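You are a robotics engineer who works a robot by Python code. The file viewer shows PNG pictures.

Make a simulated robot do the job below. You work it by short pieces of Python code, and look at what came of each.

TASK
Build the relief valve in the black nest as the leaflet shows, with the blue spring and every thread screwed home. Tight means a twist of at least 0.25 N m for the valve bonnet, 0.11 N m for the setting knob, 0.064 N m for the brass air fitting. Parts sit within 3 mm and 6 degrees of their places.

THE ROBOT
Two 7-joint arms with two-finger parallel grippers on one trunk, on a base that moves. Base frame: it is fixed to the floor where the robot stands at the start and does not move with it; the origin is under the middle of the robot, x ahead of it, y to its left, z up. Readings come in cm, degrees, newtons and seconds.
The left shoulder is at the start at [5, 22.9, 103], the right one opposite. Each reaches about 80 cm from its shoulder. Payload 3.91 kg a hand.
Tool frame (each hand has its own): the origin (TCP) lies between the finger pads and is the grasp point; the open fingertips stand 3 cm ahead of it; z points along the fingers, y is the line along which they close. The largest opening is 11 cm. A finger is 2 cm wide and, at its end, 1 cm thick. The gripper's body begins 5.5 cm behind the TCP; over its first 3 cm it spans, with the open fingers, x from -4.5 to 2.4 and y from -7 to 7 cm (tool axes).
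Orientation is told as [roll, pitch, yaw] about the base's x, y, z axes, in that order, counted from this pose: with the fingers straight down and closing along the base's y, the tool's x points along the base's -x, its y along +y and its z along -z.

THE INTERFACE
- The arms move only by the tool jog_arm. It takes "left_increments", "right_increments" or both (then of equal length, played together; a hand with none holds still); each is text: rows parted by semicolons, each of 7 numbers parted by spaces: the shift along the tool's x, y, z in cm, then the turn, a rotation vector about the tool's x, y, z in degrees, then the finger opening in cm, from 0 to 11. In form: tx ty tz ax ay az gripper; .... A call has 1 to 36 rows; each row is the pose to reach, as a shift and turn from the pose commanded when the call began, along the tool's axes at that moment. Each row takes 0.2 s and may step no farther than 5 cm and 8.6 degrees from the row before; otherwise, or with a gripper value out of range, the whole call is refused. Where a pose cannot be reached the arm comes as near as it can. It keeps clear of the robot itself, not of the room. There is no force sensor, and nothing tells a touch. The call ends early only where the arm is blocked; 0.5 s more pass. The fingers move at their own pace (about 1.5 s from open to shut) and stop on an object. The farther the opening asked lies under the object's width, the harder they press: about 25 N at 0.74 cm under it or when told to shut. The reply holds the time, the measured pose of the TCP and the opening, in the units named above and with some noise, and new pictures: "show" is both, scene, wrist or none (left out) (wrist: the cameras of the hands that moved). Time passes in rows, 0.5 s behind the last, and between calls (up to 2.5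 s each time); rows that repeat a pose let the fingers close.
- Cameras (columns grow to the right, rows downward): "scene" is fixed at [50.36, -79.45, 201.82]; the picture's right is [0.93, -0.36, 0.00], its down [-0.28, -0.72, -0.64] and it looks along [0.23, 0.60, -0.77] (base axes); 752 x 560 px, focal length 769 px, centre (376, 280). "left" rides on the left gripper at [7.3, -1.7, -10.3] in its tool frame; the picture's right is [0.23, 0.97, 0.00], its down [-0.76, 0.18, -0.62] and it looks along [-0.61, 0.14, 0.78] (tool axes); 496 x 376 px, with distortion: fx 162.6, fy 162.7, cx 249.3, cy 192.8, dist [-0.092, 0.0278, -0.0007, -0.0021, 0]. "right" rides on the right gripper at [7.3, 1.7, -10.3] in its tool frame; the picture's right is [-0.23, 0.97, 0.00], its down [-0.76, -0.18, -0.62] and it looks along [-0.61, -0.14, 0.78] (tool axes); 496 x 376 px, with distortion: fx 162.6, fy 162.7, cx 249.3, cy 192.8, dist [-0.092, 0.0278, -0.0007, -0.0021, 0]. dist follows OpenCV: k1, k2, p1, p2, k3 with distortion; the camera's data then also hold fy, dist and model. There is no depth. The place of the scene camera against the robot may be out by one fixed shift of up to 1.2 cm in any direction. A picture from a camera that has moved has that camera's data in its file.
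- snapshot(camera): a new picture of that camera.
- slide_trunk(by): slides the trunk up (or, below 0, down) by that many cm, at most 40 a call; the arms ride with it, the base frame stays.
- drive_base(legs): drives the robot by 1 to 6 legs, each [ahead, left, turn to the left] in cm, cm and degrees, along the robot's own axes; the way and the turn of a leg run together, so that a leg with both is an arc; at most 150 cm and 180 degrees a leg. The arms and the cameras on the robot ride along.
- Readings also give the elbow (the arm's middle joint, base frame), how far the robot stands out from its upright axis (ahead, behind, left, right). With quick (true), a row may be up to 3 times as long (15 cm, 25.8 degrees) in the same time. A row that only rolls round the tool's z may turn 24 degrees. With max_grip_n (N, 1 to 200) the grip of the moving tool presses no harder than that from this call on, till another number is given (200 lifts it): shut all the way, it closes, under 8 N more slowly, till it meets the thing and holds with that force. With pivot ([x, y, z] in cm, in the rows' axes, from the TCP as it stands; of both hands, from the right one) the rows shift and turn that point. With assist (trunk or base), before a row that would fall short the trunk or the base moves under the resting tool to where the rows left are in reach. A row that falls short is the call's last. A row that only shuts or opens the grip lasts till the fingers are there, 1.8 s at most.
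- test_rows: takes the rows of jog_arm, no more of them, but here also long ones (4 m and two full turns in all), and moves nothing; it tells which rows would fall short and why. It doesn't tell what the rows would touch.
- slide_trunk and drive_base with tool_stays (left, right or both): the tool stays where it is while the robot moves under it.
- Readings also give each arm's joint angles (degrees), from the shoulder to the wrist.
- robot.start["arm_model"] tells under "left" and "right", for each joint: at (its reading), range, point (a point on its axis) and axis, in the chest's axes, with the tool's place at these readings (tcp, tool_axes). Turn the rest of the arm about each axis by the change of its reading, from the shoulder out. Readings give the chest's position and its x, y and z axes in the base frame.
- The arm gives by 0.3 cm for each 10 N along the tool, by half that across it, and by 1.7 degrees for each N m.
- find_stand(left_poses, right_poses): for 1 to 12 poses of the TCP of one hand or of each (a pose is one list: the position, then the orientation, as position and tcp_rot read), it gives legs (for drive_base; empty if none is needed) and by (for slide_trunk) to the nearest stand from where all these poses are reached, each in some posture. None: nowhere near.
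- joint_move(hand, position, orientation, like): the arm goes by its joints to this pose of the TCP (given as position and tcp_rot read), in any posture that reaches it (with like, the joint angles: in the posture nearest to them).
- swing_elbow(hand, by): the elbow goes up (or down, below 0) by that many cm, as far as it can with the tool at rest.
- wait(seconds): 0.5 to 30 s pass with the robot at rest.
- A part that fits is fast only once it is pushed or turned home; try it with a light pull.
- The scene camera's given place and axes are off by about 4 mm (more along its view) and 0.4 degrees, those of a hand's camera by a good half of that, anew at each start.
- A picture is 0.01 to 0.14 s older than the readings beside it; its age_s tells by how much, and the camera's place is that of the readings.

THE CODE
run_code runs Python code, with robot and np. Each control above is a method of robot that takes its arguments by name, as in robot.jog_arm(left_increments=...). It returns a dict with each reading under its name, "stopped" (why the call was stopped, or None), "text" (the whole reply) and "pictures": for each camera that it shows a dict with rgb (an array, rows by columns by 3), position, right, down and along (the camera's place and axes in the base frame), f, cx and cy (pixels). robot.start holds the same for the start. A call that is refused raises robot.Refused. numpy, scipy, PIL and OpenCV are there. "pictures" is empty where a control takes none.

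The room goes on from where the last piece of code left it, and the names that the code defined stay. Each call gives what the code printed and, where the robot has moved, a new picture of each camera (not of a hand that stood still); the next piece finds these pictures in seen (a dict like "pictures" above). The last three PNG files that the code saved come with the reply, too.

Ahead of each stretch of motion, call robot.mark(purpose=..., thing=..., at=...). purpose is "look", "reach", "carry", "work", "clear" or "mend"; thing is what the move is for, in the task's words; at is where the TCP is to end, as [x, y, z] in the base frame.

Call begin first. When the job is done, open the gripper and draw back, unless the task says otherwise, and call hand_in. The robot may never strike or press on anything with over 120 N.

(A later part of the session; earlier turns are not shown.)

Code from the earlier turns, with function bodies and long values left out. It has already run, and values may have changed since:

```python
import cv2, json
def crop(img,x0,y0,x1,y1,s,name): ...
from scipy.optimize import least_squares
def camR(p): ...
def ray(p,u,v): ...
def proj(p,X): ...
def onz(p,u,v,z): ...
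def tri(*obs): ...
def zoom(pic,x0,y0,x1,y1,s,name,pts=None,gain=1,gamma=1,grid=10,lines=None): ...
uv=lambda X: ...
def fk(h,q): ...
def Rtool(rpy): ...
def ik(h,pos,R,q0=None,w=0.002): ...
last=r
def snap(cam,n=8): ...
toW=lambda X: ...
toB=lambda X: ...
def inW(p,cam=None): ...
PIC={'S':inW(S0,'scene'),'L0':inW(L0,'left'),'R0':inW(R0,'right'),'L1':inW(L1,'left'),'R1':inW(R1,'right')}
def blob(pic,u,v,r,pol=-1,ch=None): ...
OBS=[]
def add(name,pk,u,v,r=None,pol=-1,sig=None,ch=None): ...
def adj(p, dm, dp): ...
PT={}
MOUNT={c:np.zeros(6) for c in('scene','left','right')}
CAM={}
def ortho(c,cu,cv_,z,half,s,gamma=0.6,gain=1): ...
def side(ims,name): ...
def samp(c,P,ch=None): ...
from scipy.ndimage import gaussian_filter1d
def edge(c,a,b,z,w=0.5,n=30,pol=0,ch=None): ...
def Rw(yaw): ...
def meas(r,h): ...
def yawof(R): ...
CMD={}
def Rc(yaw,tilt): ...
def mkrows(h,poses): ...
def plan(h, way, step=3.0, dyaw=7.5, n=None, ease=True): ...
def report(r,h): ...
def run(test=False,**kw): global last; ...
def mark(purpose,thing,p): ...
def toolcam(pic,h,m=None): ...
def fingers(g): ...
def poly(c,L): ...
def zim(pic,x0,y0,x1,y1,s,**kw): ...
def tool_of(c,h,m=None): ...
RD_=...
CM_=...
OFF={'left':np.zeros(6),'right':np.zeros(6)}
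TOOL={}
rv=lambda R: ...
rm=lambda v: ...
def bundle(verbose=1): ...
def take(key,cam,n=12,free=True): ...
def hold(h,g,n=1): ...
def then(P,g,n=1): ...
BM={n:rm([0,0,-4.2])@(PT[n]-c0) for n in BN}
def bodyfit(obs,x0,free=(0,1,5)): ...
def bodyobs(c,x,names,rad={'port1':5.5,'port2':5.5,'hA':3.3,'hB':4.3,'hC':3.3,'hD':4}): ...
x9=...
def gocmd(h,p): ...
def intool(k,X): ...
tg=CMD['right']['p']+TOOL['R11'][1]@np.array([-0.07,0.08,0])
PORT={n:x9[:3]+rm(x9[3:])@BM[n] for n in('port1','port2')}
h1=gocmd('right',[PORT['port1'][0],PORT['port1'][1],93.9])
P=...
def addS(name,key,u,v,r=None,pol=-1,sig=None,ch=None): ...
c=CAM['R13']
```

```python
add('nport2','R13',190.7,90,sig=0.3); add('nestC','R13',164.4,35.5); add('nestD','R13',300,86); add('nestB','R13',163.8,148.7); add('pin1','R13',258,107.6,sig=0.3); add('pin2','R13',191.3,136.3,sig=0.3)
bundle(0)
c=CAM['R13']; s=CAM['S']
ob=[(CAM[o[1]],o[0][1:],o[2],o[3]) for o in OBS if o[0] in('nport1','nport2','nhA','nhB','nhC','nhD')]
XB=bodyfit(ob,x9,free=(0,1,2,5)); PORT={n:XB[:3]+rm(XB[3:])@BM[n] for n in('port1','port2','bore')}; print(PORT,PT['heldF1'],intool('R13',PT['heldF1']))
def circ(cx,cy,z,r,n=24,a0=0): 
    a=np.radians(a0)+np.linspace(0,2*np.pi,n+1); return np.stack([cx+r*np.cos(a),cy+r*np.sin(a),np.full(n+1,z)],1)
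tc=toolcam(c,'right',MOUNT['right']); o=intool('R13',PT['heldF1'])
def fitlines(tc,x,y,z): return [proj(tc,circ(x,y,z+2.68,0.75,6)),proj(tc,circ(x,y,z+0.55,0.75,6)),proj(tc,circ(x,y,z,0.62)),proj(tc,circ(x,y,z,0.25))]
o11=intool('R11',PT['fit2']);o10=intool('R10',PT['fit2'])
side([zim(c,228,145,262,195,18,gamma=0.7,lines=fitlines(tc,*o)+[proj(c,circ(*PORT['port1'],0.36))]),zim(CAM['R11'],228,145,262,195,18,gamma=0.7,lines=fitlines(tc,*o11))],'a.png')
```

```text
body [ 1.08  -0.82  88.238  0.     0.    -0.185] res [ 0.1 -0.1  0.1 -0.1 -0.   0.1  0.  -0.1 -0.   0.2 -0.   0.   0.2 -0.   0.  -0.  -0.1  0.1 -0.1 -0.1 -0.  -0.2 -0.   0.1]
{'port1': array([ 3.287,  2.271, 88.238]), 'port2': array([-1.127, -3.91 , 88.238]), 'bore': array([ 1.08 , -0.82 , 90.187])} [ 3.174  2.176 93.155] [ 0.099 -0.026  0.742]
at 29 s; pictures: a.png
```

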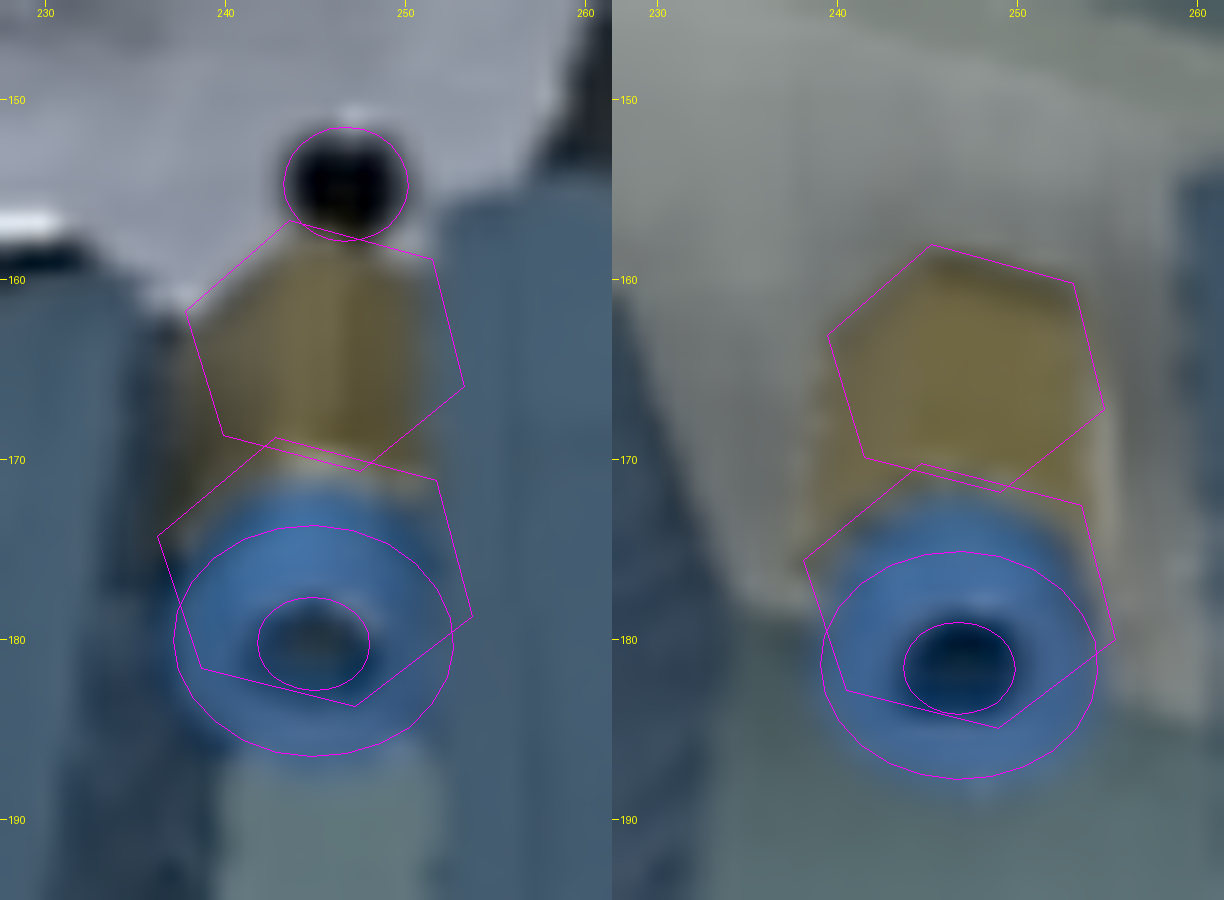

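```python
c=CAM['R13']; s_=60; a=(np.arange(-330,331))/s_
BU,BV=np.meshgrid(a,a,indexing='ij'); Pw=XB[:3]+np.stack([BU,BV,0*BU],2)@rm(XB[3:]).T
g=samp(c,Pw); thr=(np.median(g[(abs(BU+1.9)<.2)&(abs(BV+1)<1)])+np.median(g[(abs(BU+2.6)<.3)&(abs(BV-3.9)<.2)]))/2
M=(cv2.GaussianBlur(g,(0,0),2)>thr).astype(np.uint8); M[331:]=0; M[(BU**2+BV**2<2.4**2)&(BU<=0)]=1
M=np.maximum(M,M[::-1,::-1]); cs,_=cv2.findContours(M,cv2.RETR_EXTERNAL,cv2.CHAIN_APPROX_NONE); C=max(cs,key=cv2.contourArea)[:,0,::-1].astype(float)
C=(gaussian_filter1d(C,3,axis=0,mode='wrap')-330)/s_; T=np.roll(C,-3,0)-np.roll(C,3,0); T/=np.linalg.norm(T,axis=1)[:,None]; Nn=np.stack([T[:,1],-T[:,0]],1)
if (Nn*C).sum()<0: Nn=-Nn
C=C+Nn*0.5/s_
OUT=(C[::9],Nn[::9]); print(len(OUT[0]),C.min(0),C.max(0))
HOLES={'hA':.22,'hC':.22,'hB':.27,'hD':.27}
# nest rectangle
NZ=86.1; TZ=84.62; NC=np.array([1.05,-0.87]); NH=np.array([5.16,6.18]); NY=-0.45
OCC=[]  # upright cylinders that hide things: (u,v,r,ztop)
def model(c,xb):
    R=rm(xb[3:]); P=[xb[:3]+np.c_[OUT[0],np.zeros(len(OUT[0]))]@R.T]; Nn=[np.c_[OUT[1],np.zeros(len(OUT[0]))]@R.T]; pol=[-np.ones(len(OUT[0]))]; kind=[np.zeros(len(OUT[0]))]
    for n,r in HOLES.items():
        a=np.linspace(0,2*np.pi,10,endpoint=False); d=np.stack([np.cos(a),np.sin(a),0*a],1)
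        P.append(xb[:3]+R@BM[n]+r*d); Nn.append(d); pol.append(np.ones(10)); kind.append(np.zeros(10))
    Rn=rm([0,0,NY])
    for ax in(0,1):
        for sg in(1,-1):
            n=np.zeros(3); n[ax]=sg; t=np.zeros(3); t[1-ax]=1; n=Rn@n; t=Rn@t
            m=np.r_[NC,NZ]+n*NH[ax]
            if (c['position']-m)@n>0: m[2]=TZ
            s=np.linspace(-1,1,24)*(NH[1-ax]-0.6); P.append(m+s[:,None]*t); Nn.append(np.tile(n,(24,1))); pol.append(np.ones(24)); kind.append(np.ones(24))
    return np.concatenate(P),np.concatenate(Nn),np.concatenate(pol),np.concatenate(kind)
def hidden(c,P,kind,xb,g):
    o=c['position']; bad=np.zeros(len(P),bool)
    for (u,v,r,zt) in [(xb[0],xb[1],1.6,xb[2]+2.05)]+OCC:
        for f in np.linspace(0,1,12):
            z=xb[2]+f*(zt-xb[2]); Q=P+(o-P)*((z-P[:,2])/(o[2]-P[:,2]))[:,None]; bad|=np.hypot(Q[:,0]-u,Q[:,1]-v)<r
    Q=P+(o-P)*((xb[2]-P[:,2])/(o[2]-P[:,2]))[:,None]; bad|=(kind==1)&(abs(Q[:,0]-xb[0])<3.6)&(abs(Q[:,1]-xb[1])<4.5)
    p=proj(c,P); bad|=(p[:,0]<4)|(p[:,0]>491)|(p[:,1]<4)|(p[:,1]>371)|((P-o)@c['along']<1)
    if c['cam']!='scene':
        tc=toolcam(c,c['cam'],MOUNT[c['cam']]); m=np.zeros((376,496),np.uint8); w=g/2+1.6
        for sg in(1,-1):
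            q=proj(tc,[[x,sg*y,z] for x in(1.2,-1.2) for y in(g/2-0.2,w) for z in(3.2,-5.5)]); cv2.fillConvexPoly(m,cv2.convexHull(q.astype(np.int32)),1)
        sl=-0.14 if c['cam']=='right' else 0.14
        ii=np.clip(p.round().astype(int),0,[495,375]); bad|=(m[ii[:,1],ii[:,0]]>0)|(p[:,1]>210+sl*(p[:,0]-248))
    return bad
def find_edges(c,P,Nn,pol,w,img=None):
    p=proj(c,P); t=proj(c,P+np.cross([0,0,1.],Nn)*0.02)-p; t/=np.linalg.norm(t,axis=1)[:,None]; n=np.stack([t[:,1],-t[:,0]],1)
    n*=np.sign(((proj(c,P+Nn*0.02)-p)*n).sum(1))[:,None]
    o=np.arange(-w-2,w+2.01,0.1); Q=(p[:,None]+n[:,None]*o[None,:,None]).astype(np.float32)
    g=cv2.remap((c['f32'].mean(2) if img is None else img).astype(np.float32),Q[...,0],Q[...,1],cv2.INTER_CUBIC)
    d=gaussian_filter1d(g,6,axis=1,order=1,mode='nearest')*10*pol[:,None]; d[:,abs(o)>w]=-1e3; k=d.argmax(1)
    return p+n*o[k][:,None],n,d.max(1),abs(o[k])<w-0.15
def locate(key,xb=None,show=None,g=None,ret=False):
    xb=XB if xb is None else xb; h=PIC[key]['cam']; c0=adj(PIC[key],MOUNT[h],np.zeros(6)); tc=toolcam(c0,h,MOUNT[h]); p0,R0_=tool_of(c0,h,MOUNT[h]); x=np.zeros(6)
    g=CMD[h]['g'] if g is None else g; g=max(g,last[h+'_opening'])
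    def cam(x):
        q=dict(c0); R=rm(x[3:])@R0_; q['position']=p0+x[:3]+R@tc['position']; q['right'],q['down'],q['along']=camR(tc)@R.T; return q
    for w in(4,2.5,1.5):
        c=cam(x); P,Nn,pol,kind=model(c,xb); ok=~hidden(c,P,kind,xb,g); P,Nn,pol,kind=P[ok],Nn[ok],pol[ok],kind[ok]
        E,n,st,ins=find_edges(c,P,Nn,pol,w); ok=ins&(st>6); P,E,n,kind=P[ok],E[ok],n[ok],kind[ok]
        f=lambda x:np.r_[((proj(cam(x),P)-E)*n).sum(1)/0.5,x[:3]/0.3,x[3:]/0.12]
        s=least_squares(f,x,loss='cauchy'); x=s.x
    c=cam(x); CAM[key]=c; TOOL[key]=(p0+x[:3],rm(x[3:])@R0_); r=s.fun[:-6]*0.5
    print(key,'tool',TOOL[key][0],yawof(TOOL[key][1]).round(2),'-cmd',(TOOL[key][0]-CMD[h]['p']).round(3),'n',(kind==0).sum(),(kind==1).sum(),'mad',[np.round(np.median(abs(r[kind==k])),2) for k in(0,1) if (kind==k).any()])
    if show:
        lo=np.clip(E.min(0)-10,0,None).astype(int); hi=np.minimum(E.max(0)+25,[496,376]).astype(int); zoom(c,lo[0],lo[1],hi[0],hi[1],6,show,gamma=0.6,pts=proj(c,P))
    return TOOL[key]
T13=TOOL['R13']; print(T13[0],yawof(T13[1]))
locate('R13',show='a.png')
```

```text
182 [-3.341 -4.108] [3.341 4.108]
[ 3.249  2.25  93.897] [-0.038  0.204 29.807]
R13 tool [ 3.283  2.249 93.841] [-0.04  0.47 29.78] -cmd [-0.096  0.099 -0.053] n 182 80 mad [np.float64(0.1), np.float64(0.19)]
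at 29 s; pictures: a.png
```

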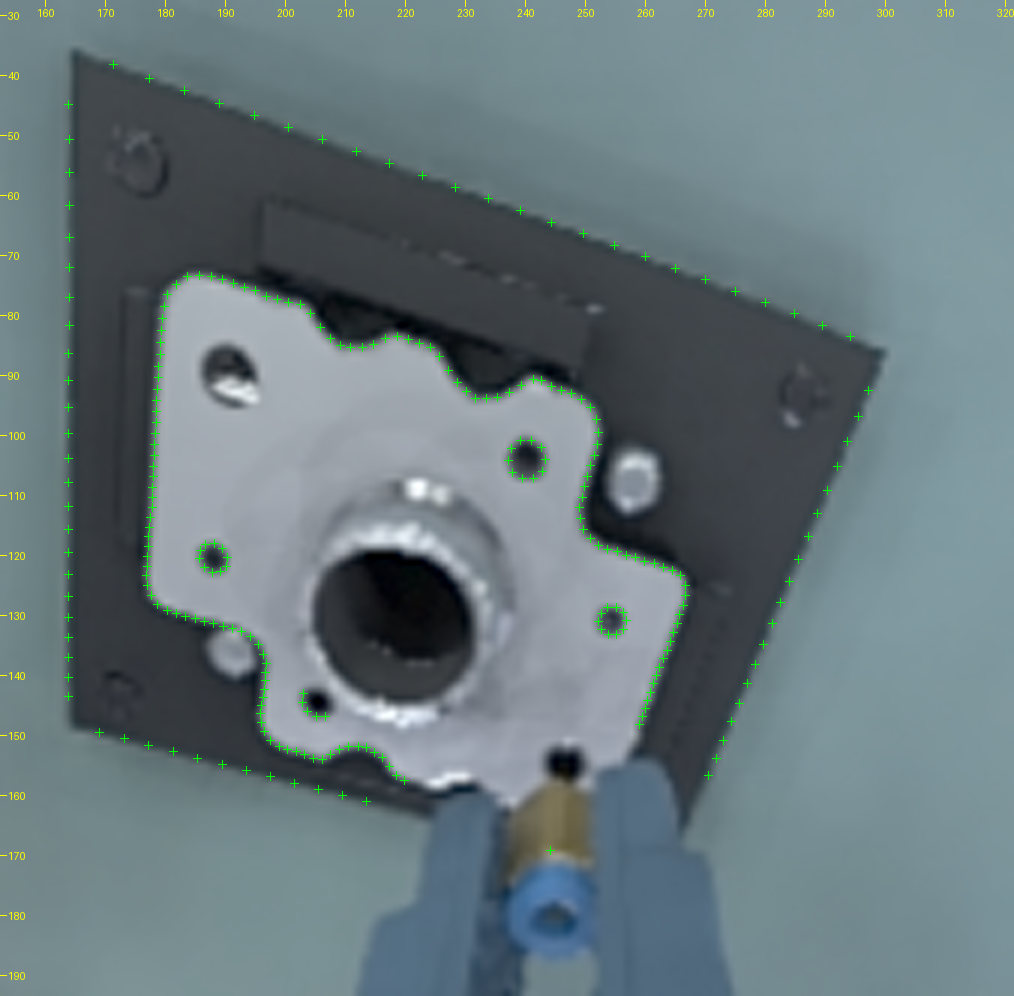

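```python
CAM['R13']=dict(CAM['R13']); bundle(0)
ks=[('S',0),('R4',7.2),('R8',2.8),('R9',2.8),('R13',1.3),('R1',11),('R10',3.2),('R5',5.2),('R2',10.4)]
def setn(x):
    global NZ,TZ,NY
    NC[:]=x[:2]; NH[:]=x[2:4]; NY=x[4]; NZ=x[5]; TZ=x[6]
x=np.r_[NC,NH,NY,NZ,TZ]
for it in range(2):
    D=[]
    for k,g in ks:
        c=CAM[k]; P,Nn,pol,kind=model(c,XB); ok=(kind==1)&~hidden(c,P,kind,XB+[0,0,1.4*(k=='R8'),0,0,0],g); ix=np.where(ok)[0]
        E,n,st,ins=find_edges(c,P[ix],Nn[ix],pol[ix],2.5); o=ins&(st>6); D.append((c,ix[o],E[o],n[o]))
    def f(x):
        setn(x); return np.concatenate([((proj(c,model(c,XB)[0][ix])-E)*n).sum(1)/0.3 for c,ix,E,n in D])
    s=least_squares(f,x,loss='cauchy'); x=s.x; setn(x); print(x,[len(d[1]) for d in D],np.median(abs(s.fun))*0.3)
locate('R13')
fo=np.array([0.075,-0.02,3.42])   # hexagon's underside in the tool frame
tp,tR=TOOL['R13']; b=tp+tR@fo; print('fitting underside',b,'port',PORT['port1'])
```

```text
[ 1.093 -0.854  5.201  6.197 -0.52  86.096 84.789] [41, 50, 54, 68, 79, 96, 2, 44, 45] 0.1204871467345835
[ 1.092 -0.854  5.199  6.194 -0.522 86.104 84.778] [41, 49, 54, 68, 79, 96, 2, 44, 45] 0.1054505737644389
R13 tool [ 3.26   2.246 93.88 ] [-0.07  0.26 29.78] -cmd [-0.12   0.096 -0.014] n 182 80 mad [np.float64(0.1), np.float64(0.1)]
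fitting underside [ 3.193  2.18  90.46 ] port [ 3.287  2.271 88.238]
at 29 s; pictures: none, as the robot has not moved
```

```python
tg=CMD['right']['p']+np.r_[PORT['port1'][:2]-b[:2],0]
z0=CMD['right']['p'][2]-(b[2]-PORT['port1'][2])   # commanded height at which the hexagon would sit on the plate
print(tg,z0)
mark('carry','brass air fitting',[tg[0],tg[1],z0+0.3])
run(right=plan('right',[dict(p=[tg[0],tg[1],z0+1.3]),dict(p=[tg[0],tg[1],z0+0.3])],n=6))
take('R14','right',free=False); take('S7','scene'); tp,tR=locate('R14'); print('underside',tp+tR@fo-PORT['port1'])
side([zim(PIC['R14'],225,140,275,200,13,gamma=0.7,lines=fitlines(tc,*o11*0+[0.099,-0.026,0.742])),zim(PIC['S7'],360,325,400,375,16,gamma=0.6)],'a.png')
```

```text
[ 3.473  2.241 93.894] 91.6716974369831
right cmd [ 3.47  2.24 91.97] 29.9 | off [-0.15  0.22  0.37] [ 0.25  0.14 -0.3 ] open 1.29 q [110.4, 35.0, -99.0, 107.8, -73.2, 87.9, -138.7] chest 102.99 t 30.1 
R14 tool [ 3.4    2.431 92.366] [-0.08  0.17 29.78] -cmd [-0.073  0.189  0.394] n 179 79 mad [np.float64(0.11), np.float64(0.1)]
underside [0.052 0.096 0.708]
at 30 s; pictures: scene, right, a.png
```

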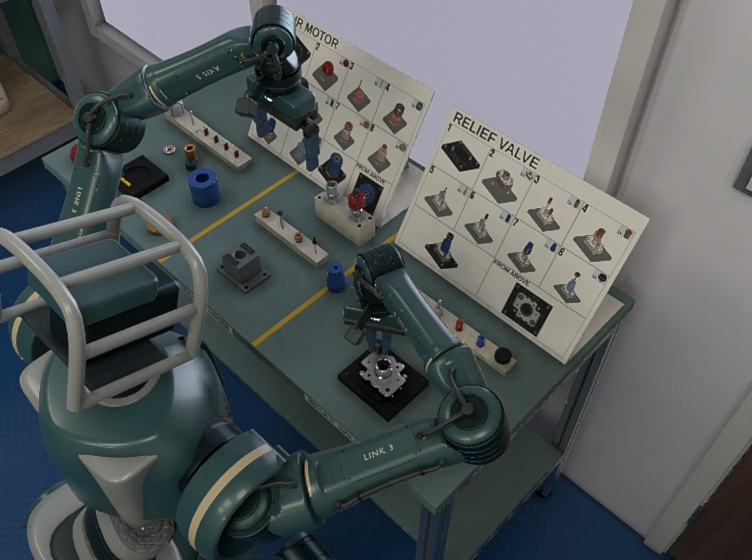

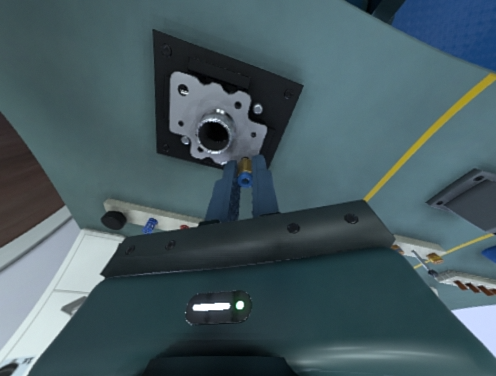

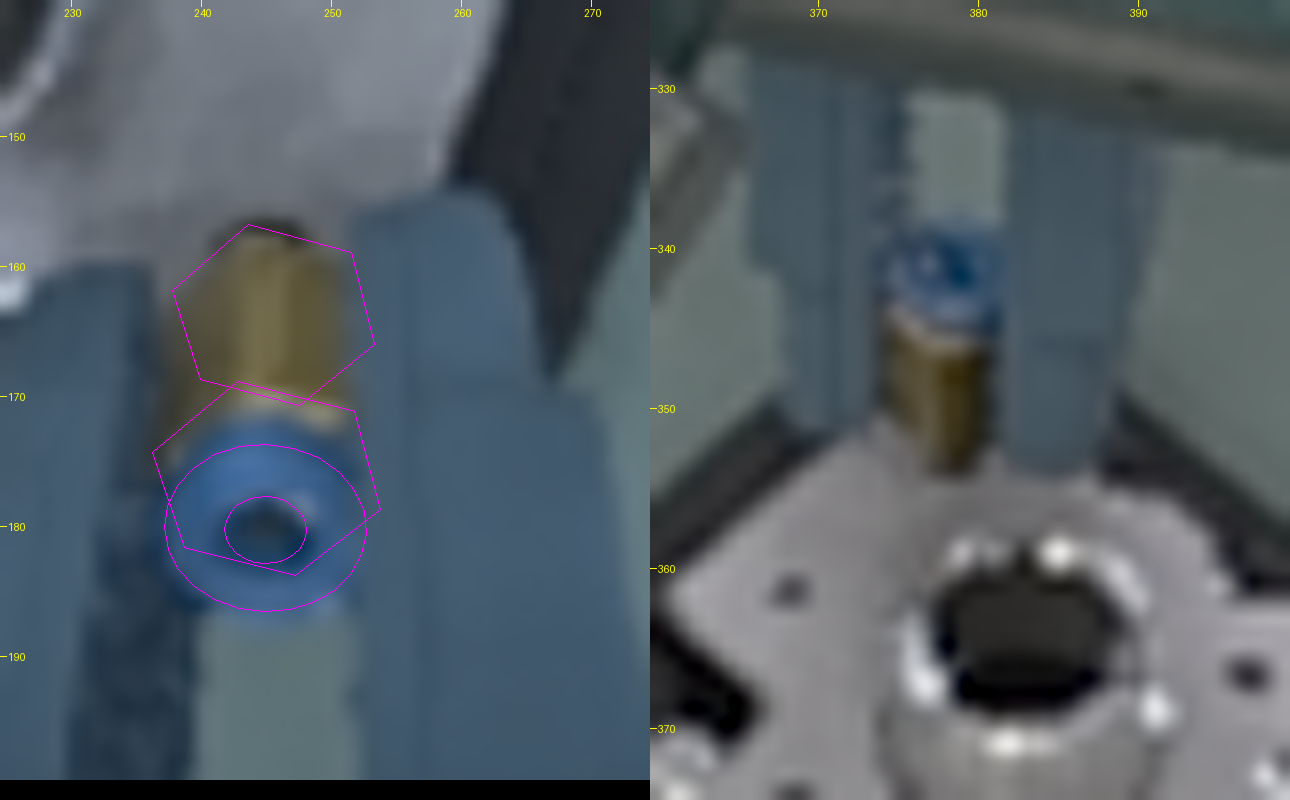

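```python
im0=zim(CAM['R14'],232,148,258,172,24,gamma=0.7,lines=[proj(CAM['R14'],circ(*PORT['port1'],0.34))],grid=5)
tg2=tg+np.array([-0.04,-0.07,0])
mark('carry','brass air fitting',[tg2[0],tg2[1],z0+0.5])
run(right=plan('right',[dict(p=[tg[0],tg[1],z0+0.75]),dict(p=[tg2[0],tg2[1],z0+0.88])],n=2))
take('R15','right',free=False); take('S8','scene'); tp,tR=locate('R15'); print('underside',tp+tR@fo-PORT['port1'])
side([im0,zim(CAM['R15'],232,148,258,172,24,gamma=0.7,lines=[proj(CAM['R15'],circ(*PORT['port1'],0.34))],grid=5)],'a.png')
side([zim(PIC[k],368,332,392,362,22,gamma=0.6,grid=5,lines=[proj(CAM['S'],circ(*PORT['port1'],0.34))]) for k in('S6','S7','S8')],'b.png')
```

```text
right cmd [ 3.43  2.17 92.55] 29.9 | off [-0.05  0.18 -0.05] [ 0.15  0.31 -0.3 ] open 1.29 q [110.6, 35.3, -98.8, 107.9, -72.9, 88.3, -138.9] chest 102.97 t 30.9 
R15 tool [ 3.364  2.248 92.568] [ 0.04  0.34 29.81] -cmd [-0.068  0.077  0.017] n 178 80 mad [np.float64(0.1), np.float64(0.1)]
underside [ 0.004 -0.085  0.911]
at 31 s; pictures: scene, a.png, b.png
```

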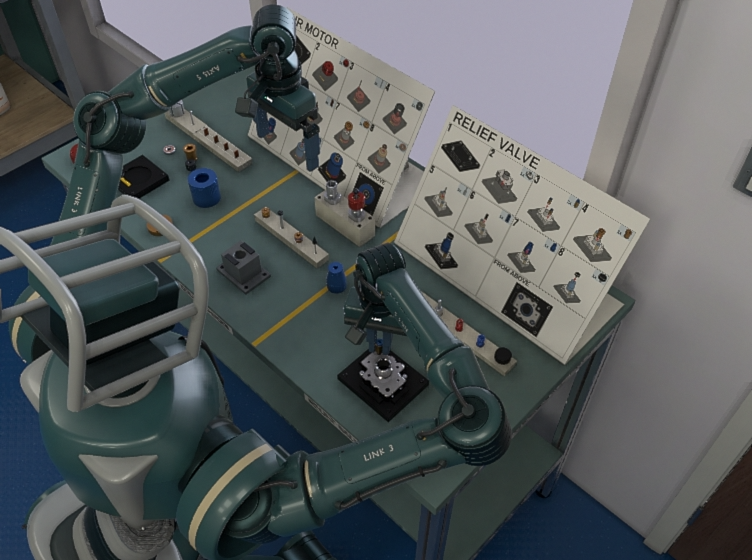

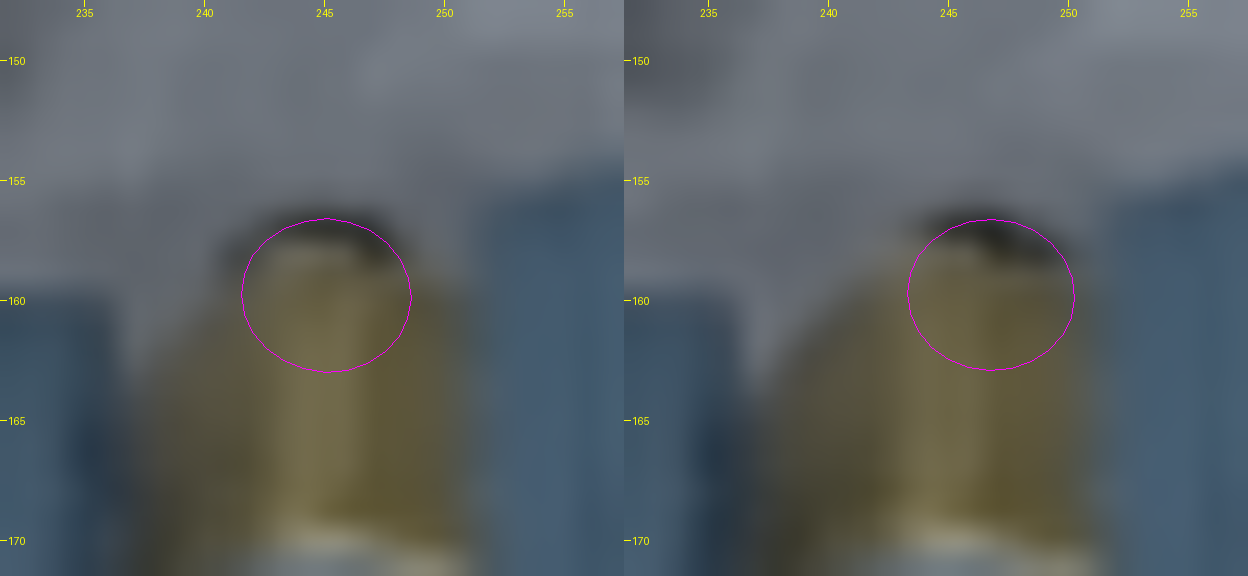

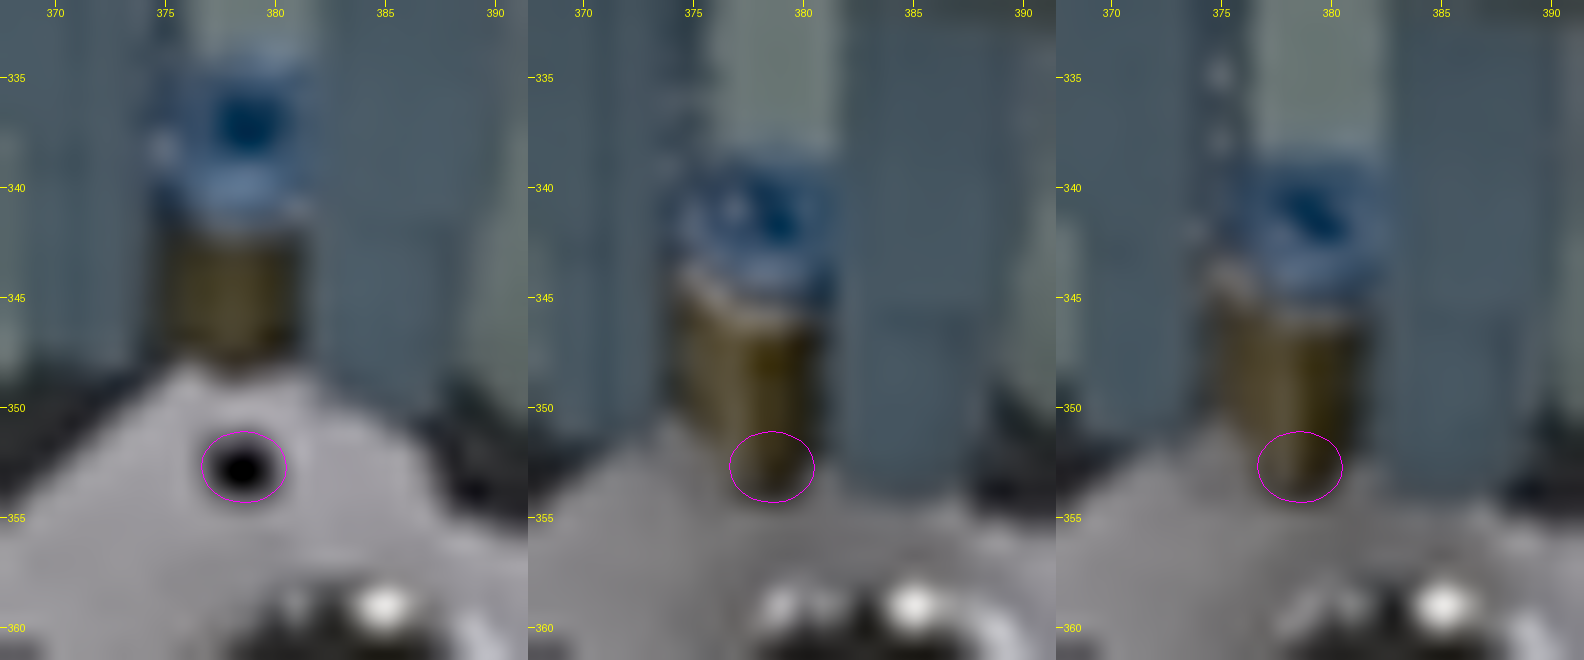

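```python
tg3=tg2+np.array([-0.015,0.07,0])
mark('carry','brass air fitting',[tg3[0],tg3[1],z0+0.55])
run(right=plan('right',[dict(p=[tg3[0],tg3[1],z0+0.82]),dict(p=[tg3[0],tg3[1],z0+0.55])],n=3,ease=False))
take('R16','right',free=False); take('S9','scene'); tp,tR=locate('R16'); print('underside',tp+tR@fo-PORT['port1'])
b=np.array([3.193,2.18,90.46])
side([zim(CAM['R16'],232,148,258,172,24,gamma=0.7,lines=[proj(CAM['R16'],circ(*PORT['port1'],0.34))],grid=5),
 zim(PIC['S6'],368,332,392,362,22,gamma=0.6,grid=5,lines=[proj(CAM['S'],circ(*b,0.75,6,30)),proj(CAM['S'],circ(b[0],b[1],b[2]-0.7,0.3)),proj(CAM['S'],circ(b[0],b[1],b[2]+2.68,0.62))])],'a.png')
```

```text
right cmd [ 3.42  2.24 92.22] 29.9 | off [-0.14  0.21  0.19] [ 0.2   0.22 -0.3 ] open 1.29 q [110.4, 35.1, -98.9, 107.9, -73.2, 88.1, -138.7] chest 102.98 t 31.7 
R16 tool [ 3.375  2.405 92.379] [-0.07  0.22 29.82] -cmd [-0.043  0.164  0.157] n 179 79 mad [np.float64(0.11), np.float64(0.1)]
underside [0.024 0.069 0.721]
at 32 s; pictures: scene, a.png
```

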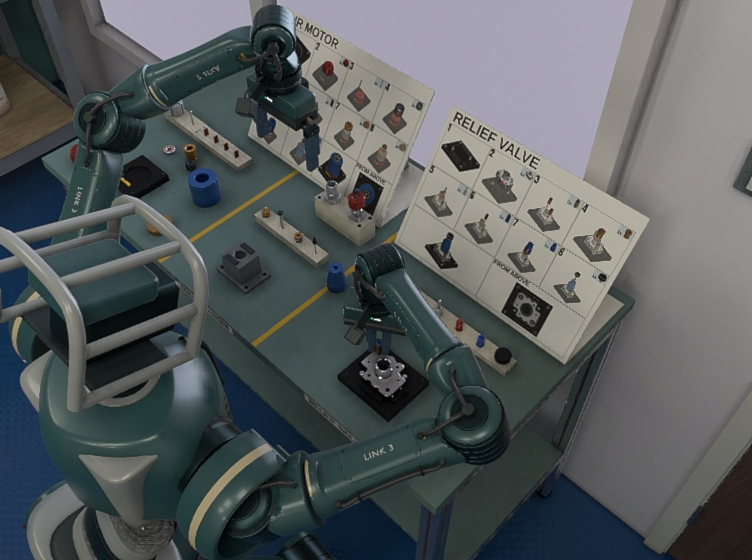

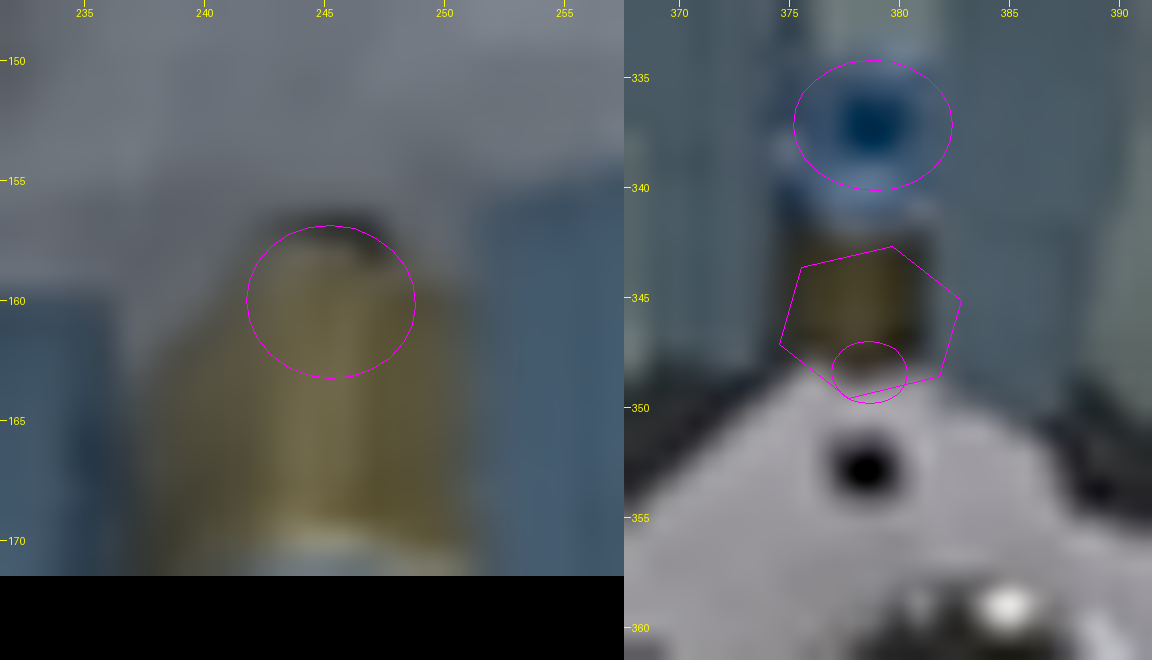

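```python
def turn(h,A,ax,yaw1,z1,rate=20,g=None,ease=True,yaw0=None,zs=None):
    c=CMD[h]; y0=c['yaw'] if yaw0 is None else yaw0; zs=c['p'][2] if zs is None else zs
    n=max(1,int(np.ceil(abs(yaw1-y0)/rate+(1 if ease and abs(yaw1-y0)>rate else 0)))); t=np.arange(1,n+1)/n
    if ease and n>2:
        a=min(0.5,1.0/n); vm=1/(1-a); t=np.where(t<a,vm*t*t/(2*a),np.where(t>1-a,1-vm*(1-t)**2/(2*a),vm*(t-a/2)))
    out=[]
    for s in t:
        y=y0+s*(yaw1-y0); p=np.r_[A[:2],zs+s*(z1-zs)]-Rw(y)@np.r_[ax[:2],0]; out.append((p,y,c['g'] if g is None else g,c['tilt'].copy()))
    return out
ax=np.array([0.09,-0.02,0]); A1=(CMD['right']['p']+Rw(CMD['right']['yaw'])@ax)[:2]+[0.0,0.02]
mark('work','brass air fitting',[A1[0],A1[1],z0+0.45])
try:
    run(right=turn('right',A1,ax,29.9-120,z0+0.45))
except robot.Refused as e: print('refused',e)
else:
    take('R17','right',free=False); take('S10','scene'); tp,tR=locate('R17',show='b.png'); print('underside',tp+tR@fo-PORT['port1'])
    side([zim(PIC['R17'],225,140,275,200,13,gamma=0.7,lines=fitlines(tc,0.099,-0.026,0.742)),zim(PIC['S10'],360,325,400,375,16,gamma=0.6)],'a.png')
```

```text
right cmd [ 3.37  2.11 92.12] -90.1 | off [-0.1  -0.02 -0.01] [ 0.2   0.25 -0.  ] open 1.29 q [119.1, 33.7, -110.0, 108.6, -67.9, 80.3, -21.4] chest 102.99 t 33.5 
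R17 tool [ 3.186  2.276 92.228] [  1.69  -0.12 -89.82] -cmd [-0.184  0.166  0.106] n 60 65 mad [np.float64(0.2), np.float64(0.1)]
underside [-0.02   0.073  0.57 ]
at 34 s; pictures: scene, right, b.png, a.png
```

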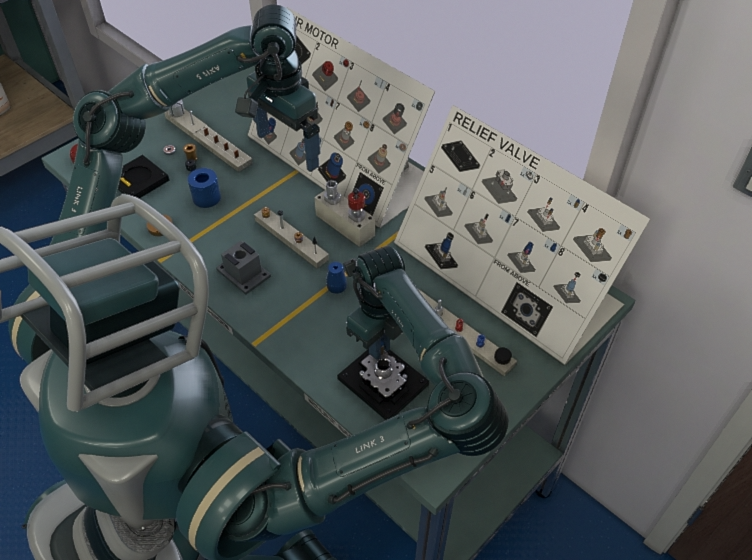

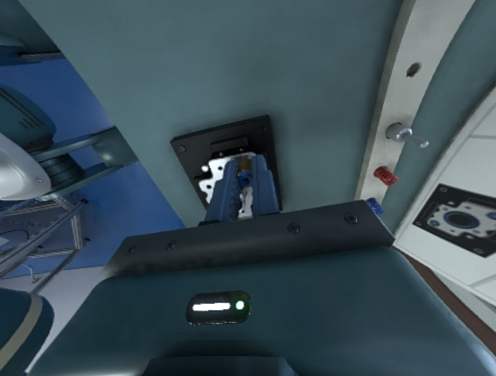

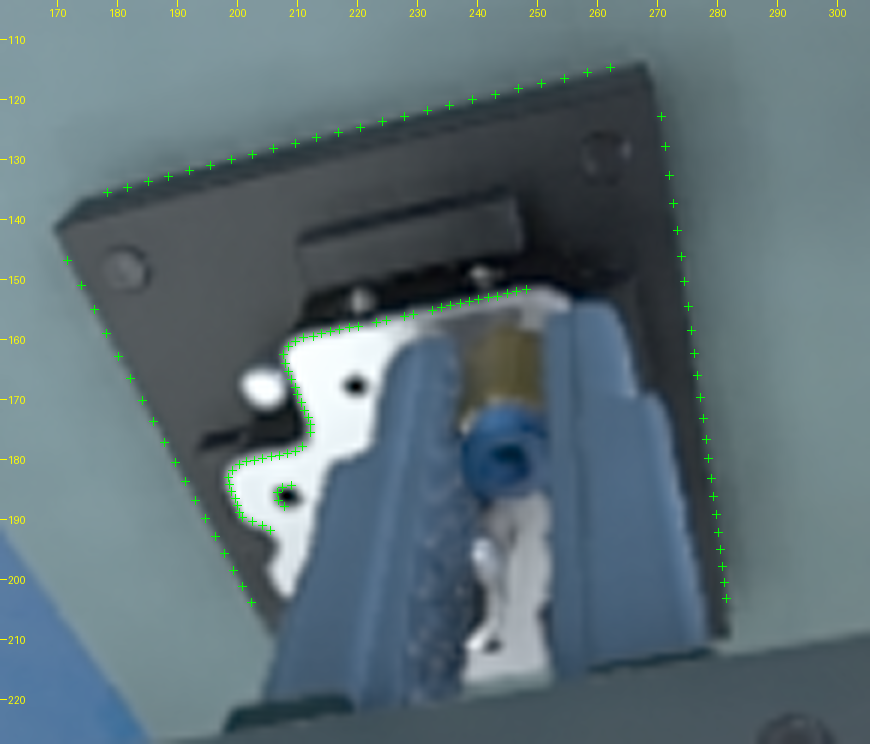

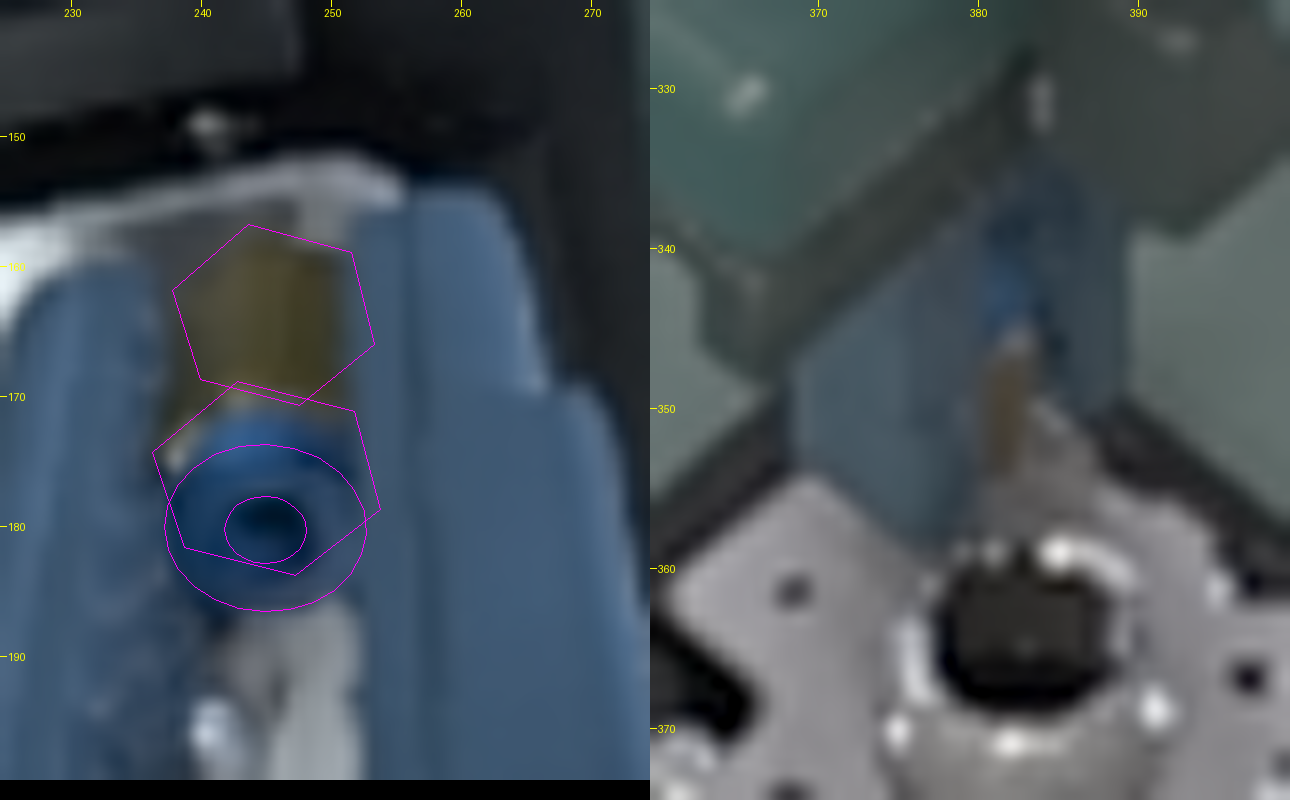

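```python
def locate(key,xb=None,show=None,g=None,quiet=False):
    xb=XB if xb is None else xb; h=PIC[key]['cam']; c0=adj(PIC[key],MOUNT[h],np.zeros(6)); tc=toolcam(c0,h,MOUNT[h]); p0,R0_=tool_of(c0,h,MOUNT[h]); x=np.zeros(6)
    p0=(p0+RD_[key][0])/2; R0_=rm(rv(RD_[key][1]@R0_.T)/2)@R0_
    g=last[h+'_opening'] if g is None else g
    def cam(x):
        q=dict(c0); R=rm(x[3:])@R0_; q['position']=p0+x[:3]+R@tc['position']; q['right'],q['down'],q['along']=camR(tc)@R.T; return q
    for w in(4,2.5,1.5):
        c=cam(x); P,Nn,pol,kind=model(c,xb); ok=~hidden(c,P,kind,xb,g); P,Nn,pol,kind=P[ok],Nn[ok],pol[ok],kind[ok]
        E,n,st,ins=find_edges(c,P,Nn,pol,w); ok=ins&(st>6); P,E,n,kind,pol=P[ok],E[ok],n[ok],kind[ok],pol[ok]
        def f(y):
            r=((proj(cam(y),P)-E)*n).sum(1)+y[6]*pol*(kind==0); r=np.sign(r)*np.sqrt(np.log1p((r/0.4)**2))*0.6
            return np.r_[r,y[:3]/0.08,y[3:6]/0.08,y[6]/0.3]
        def cam(x,_c=c0):
            q=dict(_c); R=rm(x[3:6])@R0_; q['position']=p0+x[:3]+R@tc['position']; q['right'],q['down'],q['along']=camR(tc)@R.T; return q
        s=least_squares(f,np.r_[x[:6],0]); x=s.x[:6]
    c=cam(x); CAM[key]=c; TOOL[key]=(p0+x[:3],rm(x[3:])@R0_); r=((proj(c,P)-E)*n).sum(1)
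    if not quiet: print(key,'tool',TOOL[key][0],yawof(TOOL[key][1]).round(2),'-read',x[:3].round(2),'n',(kind==0).sum(),(kind==1).sum(),'bias',s.x[6].round(2),'mad',[float(np.round(np.median(abs(r[kind==k])),2)) for k in(0,1) if (kind==k).any()])
    if show:
        lo=np.clip(E.min(0)-10,0,None).astype(int); hi=np.minimum(E.max(0)+25,[496,376]).astype(int); zoom(c,lo[0],lo[1],hi[0],hi[1],6,show,gamma=0.6,pts=proj(c,P))
    return TOOL[key]
for k in('R13','R14','R15','R16','R17'):
    tp,tR=locate(k); print('   underside',tp+tR@fo-PORT['port1'])
```

```text
R13 tool [ 3.257  2.242 93.887] [-0.04  0.23 29.79] -read [-0.01 -0.04 -0.06] n 182 79 bias 0.0 mad [0.1, 0.1]
   underside [-0.095 -0.093  2.229]
R14 tool [ 3.403  2.424 92.365] [-0.05  0.14 29.73] -read [ 0.01 -0.06 -0.01] n 179 79 bias 0.05 mad [0.1, 0.1]
   underside [0.056 0.091 0.707]
R15 tool [ 3.37   2.245 92.562] [ 0.03  0.33 29.74] -read [ 0.01 -0.08 -0.04] n 178 80 bias 0.07 mad [0.11, 0.1]
   underside [ 0.01  -0.089  0.905]
R16 tool [ 3.378  2.401 92.381] [-0.06  0.2  29.76] -read [ 0.05 -0.07 -0.07] n 179 79 bias 0.03 mad [0.1, 0.1]
   underside [0.027 0.067 0.723]
R17 tool [ 3.392  2.266 92.137] [ -0.09  -0.15 -90.06] -read [ 0.08  0.05 -0.04] n 60 65 bias 0.04 mad [0.34, 0.19]
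   underside [0.08  0.061 0.478]
at 34 s; pictures: none, as the robot has not moved
```

```python
mark('work','brass air fitting',[A1[0],A1[1],z0+0.15])
run(right=turn('right',A1,ax,29.9-240,z0+0.15),max_grip_n=12)
take('R18','right',free=False); take('S11','scene'); tp,tR=locate('R18',show='b.png'); print('underside',tp+tR@fo-PORT['port1'])
side([zim(PIC['R18'],225,140,275,200,13,gamma=0.7,lines=fitlines(tc,0.099,-0.026,0.742)),zim(PIC['S11'],360,325,400,375,16,gamma=0.6)],'a.png')
```

```text
right cmd [ 3.26  2.23 91.82] -210.1 | off [-0.12  0.19  0.17] [ 0.39 -0.   -0.3 ] open 1.32 q [132.3, 27.6, -126.4, 108.7, -57.1, 68.2, 92.8] chest 102.97 t 35.4 
R18 tool [ 3.285  2.196 92.004] [ -0.09  -0.01 149.7 ] -read [ 0.13 -0.2  -0.04] n 145 32 bias 0.18 mad [0.3, 0.1]
underside [ 0.076 -0.09   0.346]
at 35 s; pictures: scene, right, b.png, a.png
```

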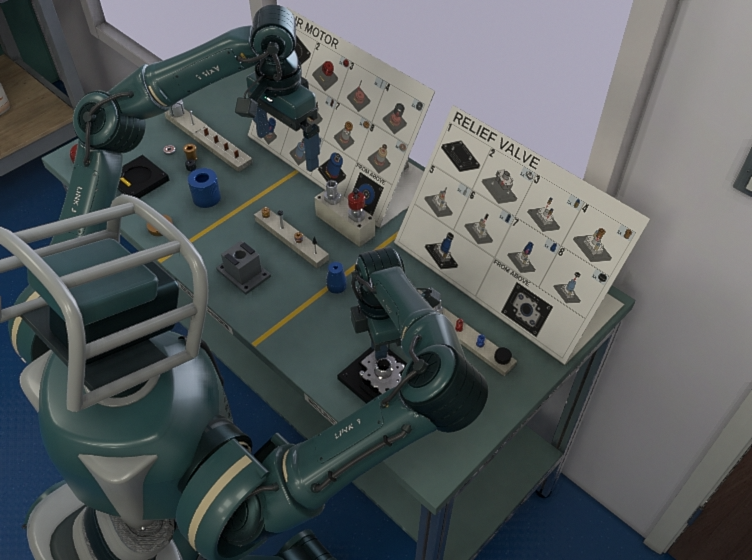

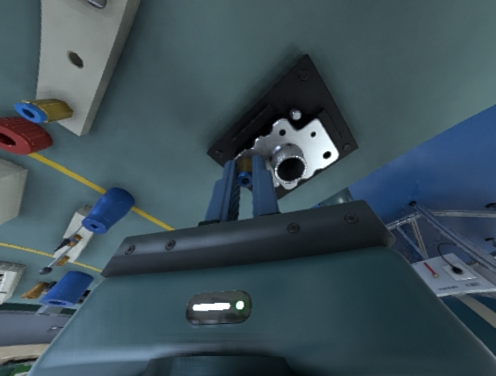

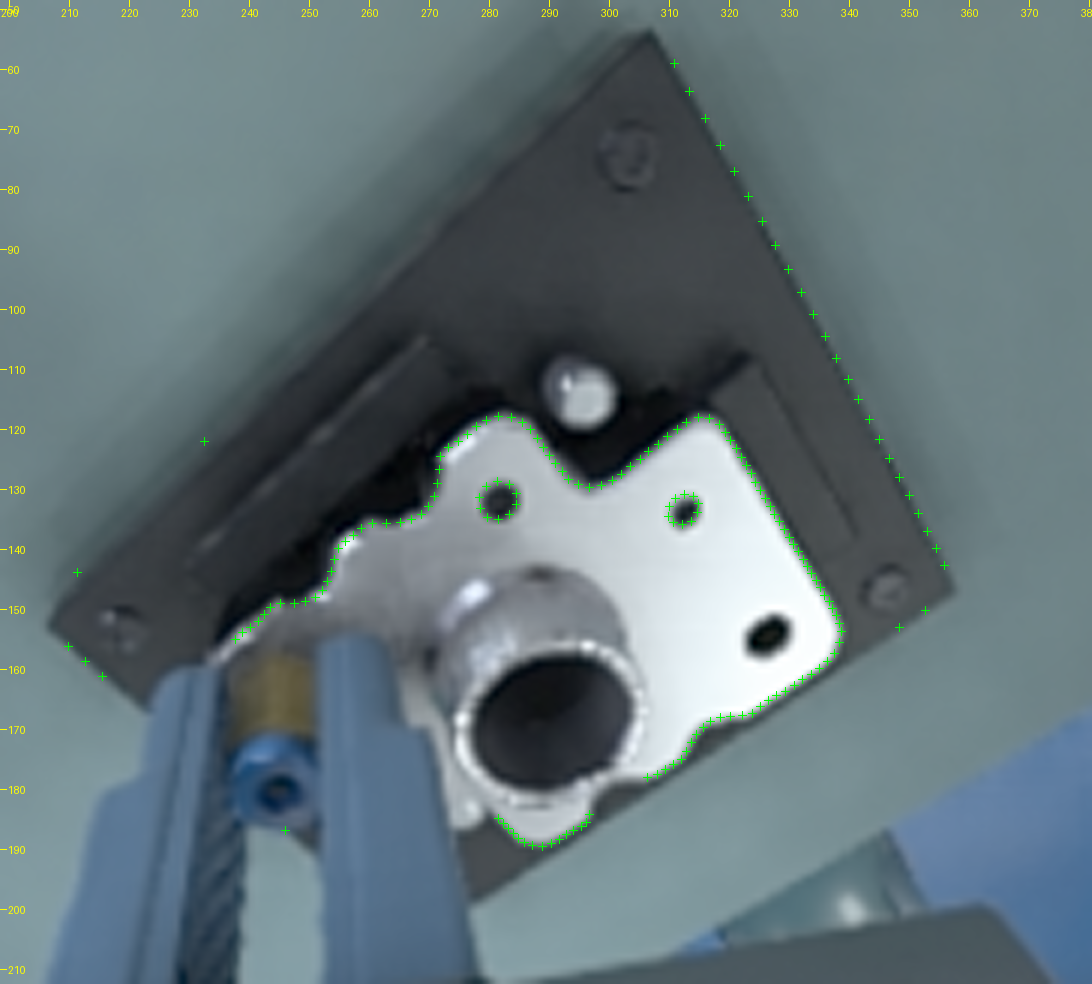

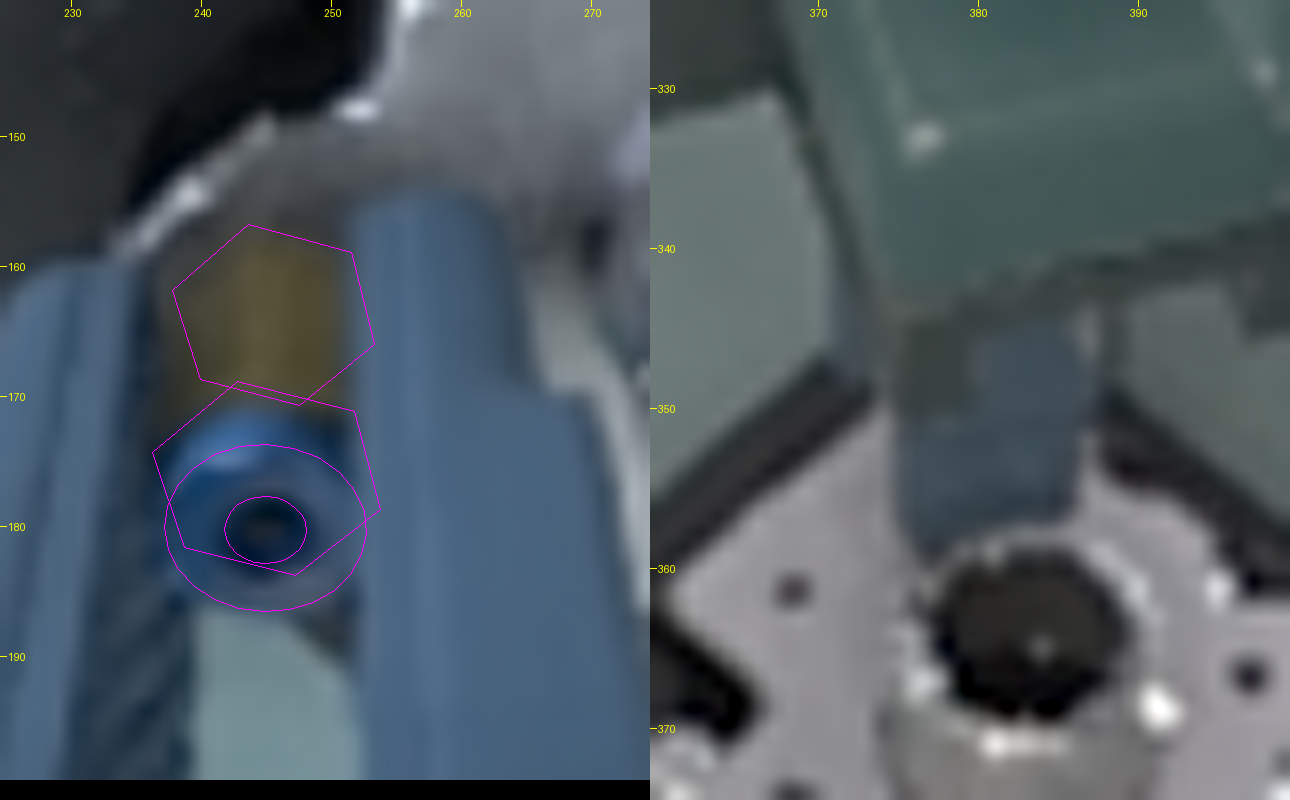

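```python
mark('work','brass air fitting',[A1[0],A1[1],z0+0.1])
run(right=turn('right',A1,ax,29.9-300,z0+0.1))
take('R19','right',free=False); take('S12','scene'); tp,tR=locate('R19',show='b.png'); print('underside',tp+tR@fo-PORT['port1'])
side([zim(PIC['R19'],225,140,275,200,13,gamma=0.7,lines=fitlines(tc,0.099,-0.026,0.742)),zim(PIC['S12'],360,325,400,375,16,gamma=0.6)],'a.png')
```

```text
right cmd [ 3.33  2.29 91.77] -270.1 | off [-0.13  0.08  0.2 ] [ 0.2   0.05 -0.1 ] open 1.32 q [135.0, 25.3, -130.1, 108.5, -54.0, 65.6, 150.6] chest 102.96 t 36.8 
R19 tool [ 3.295  2.234 92.049] [-0.09  0.16 89.9 ] -read [ 0.02 -0.15  0.06] n 185 77 bias 0.02 mad [0.28, 0.28]
underside [ 0.033 -0.122  0.391]
at 37 s; pictures: scene, right, b.png, a.png
```

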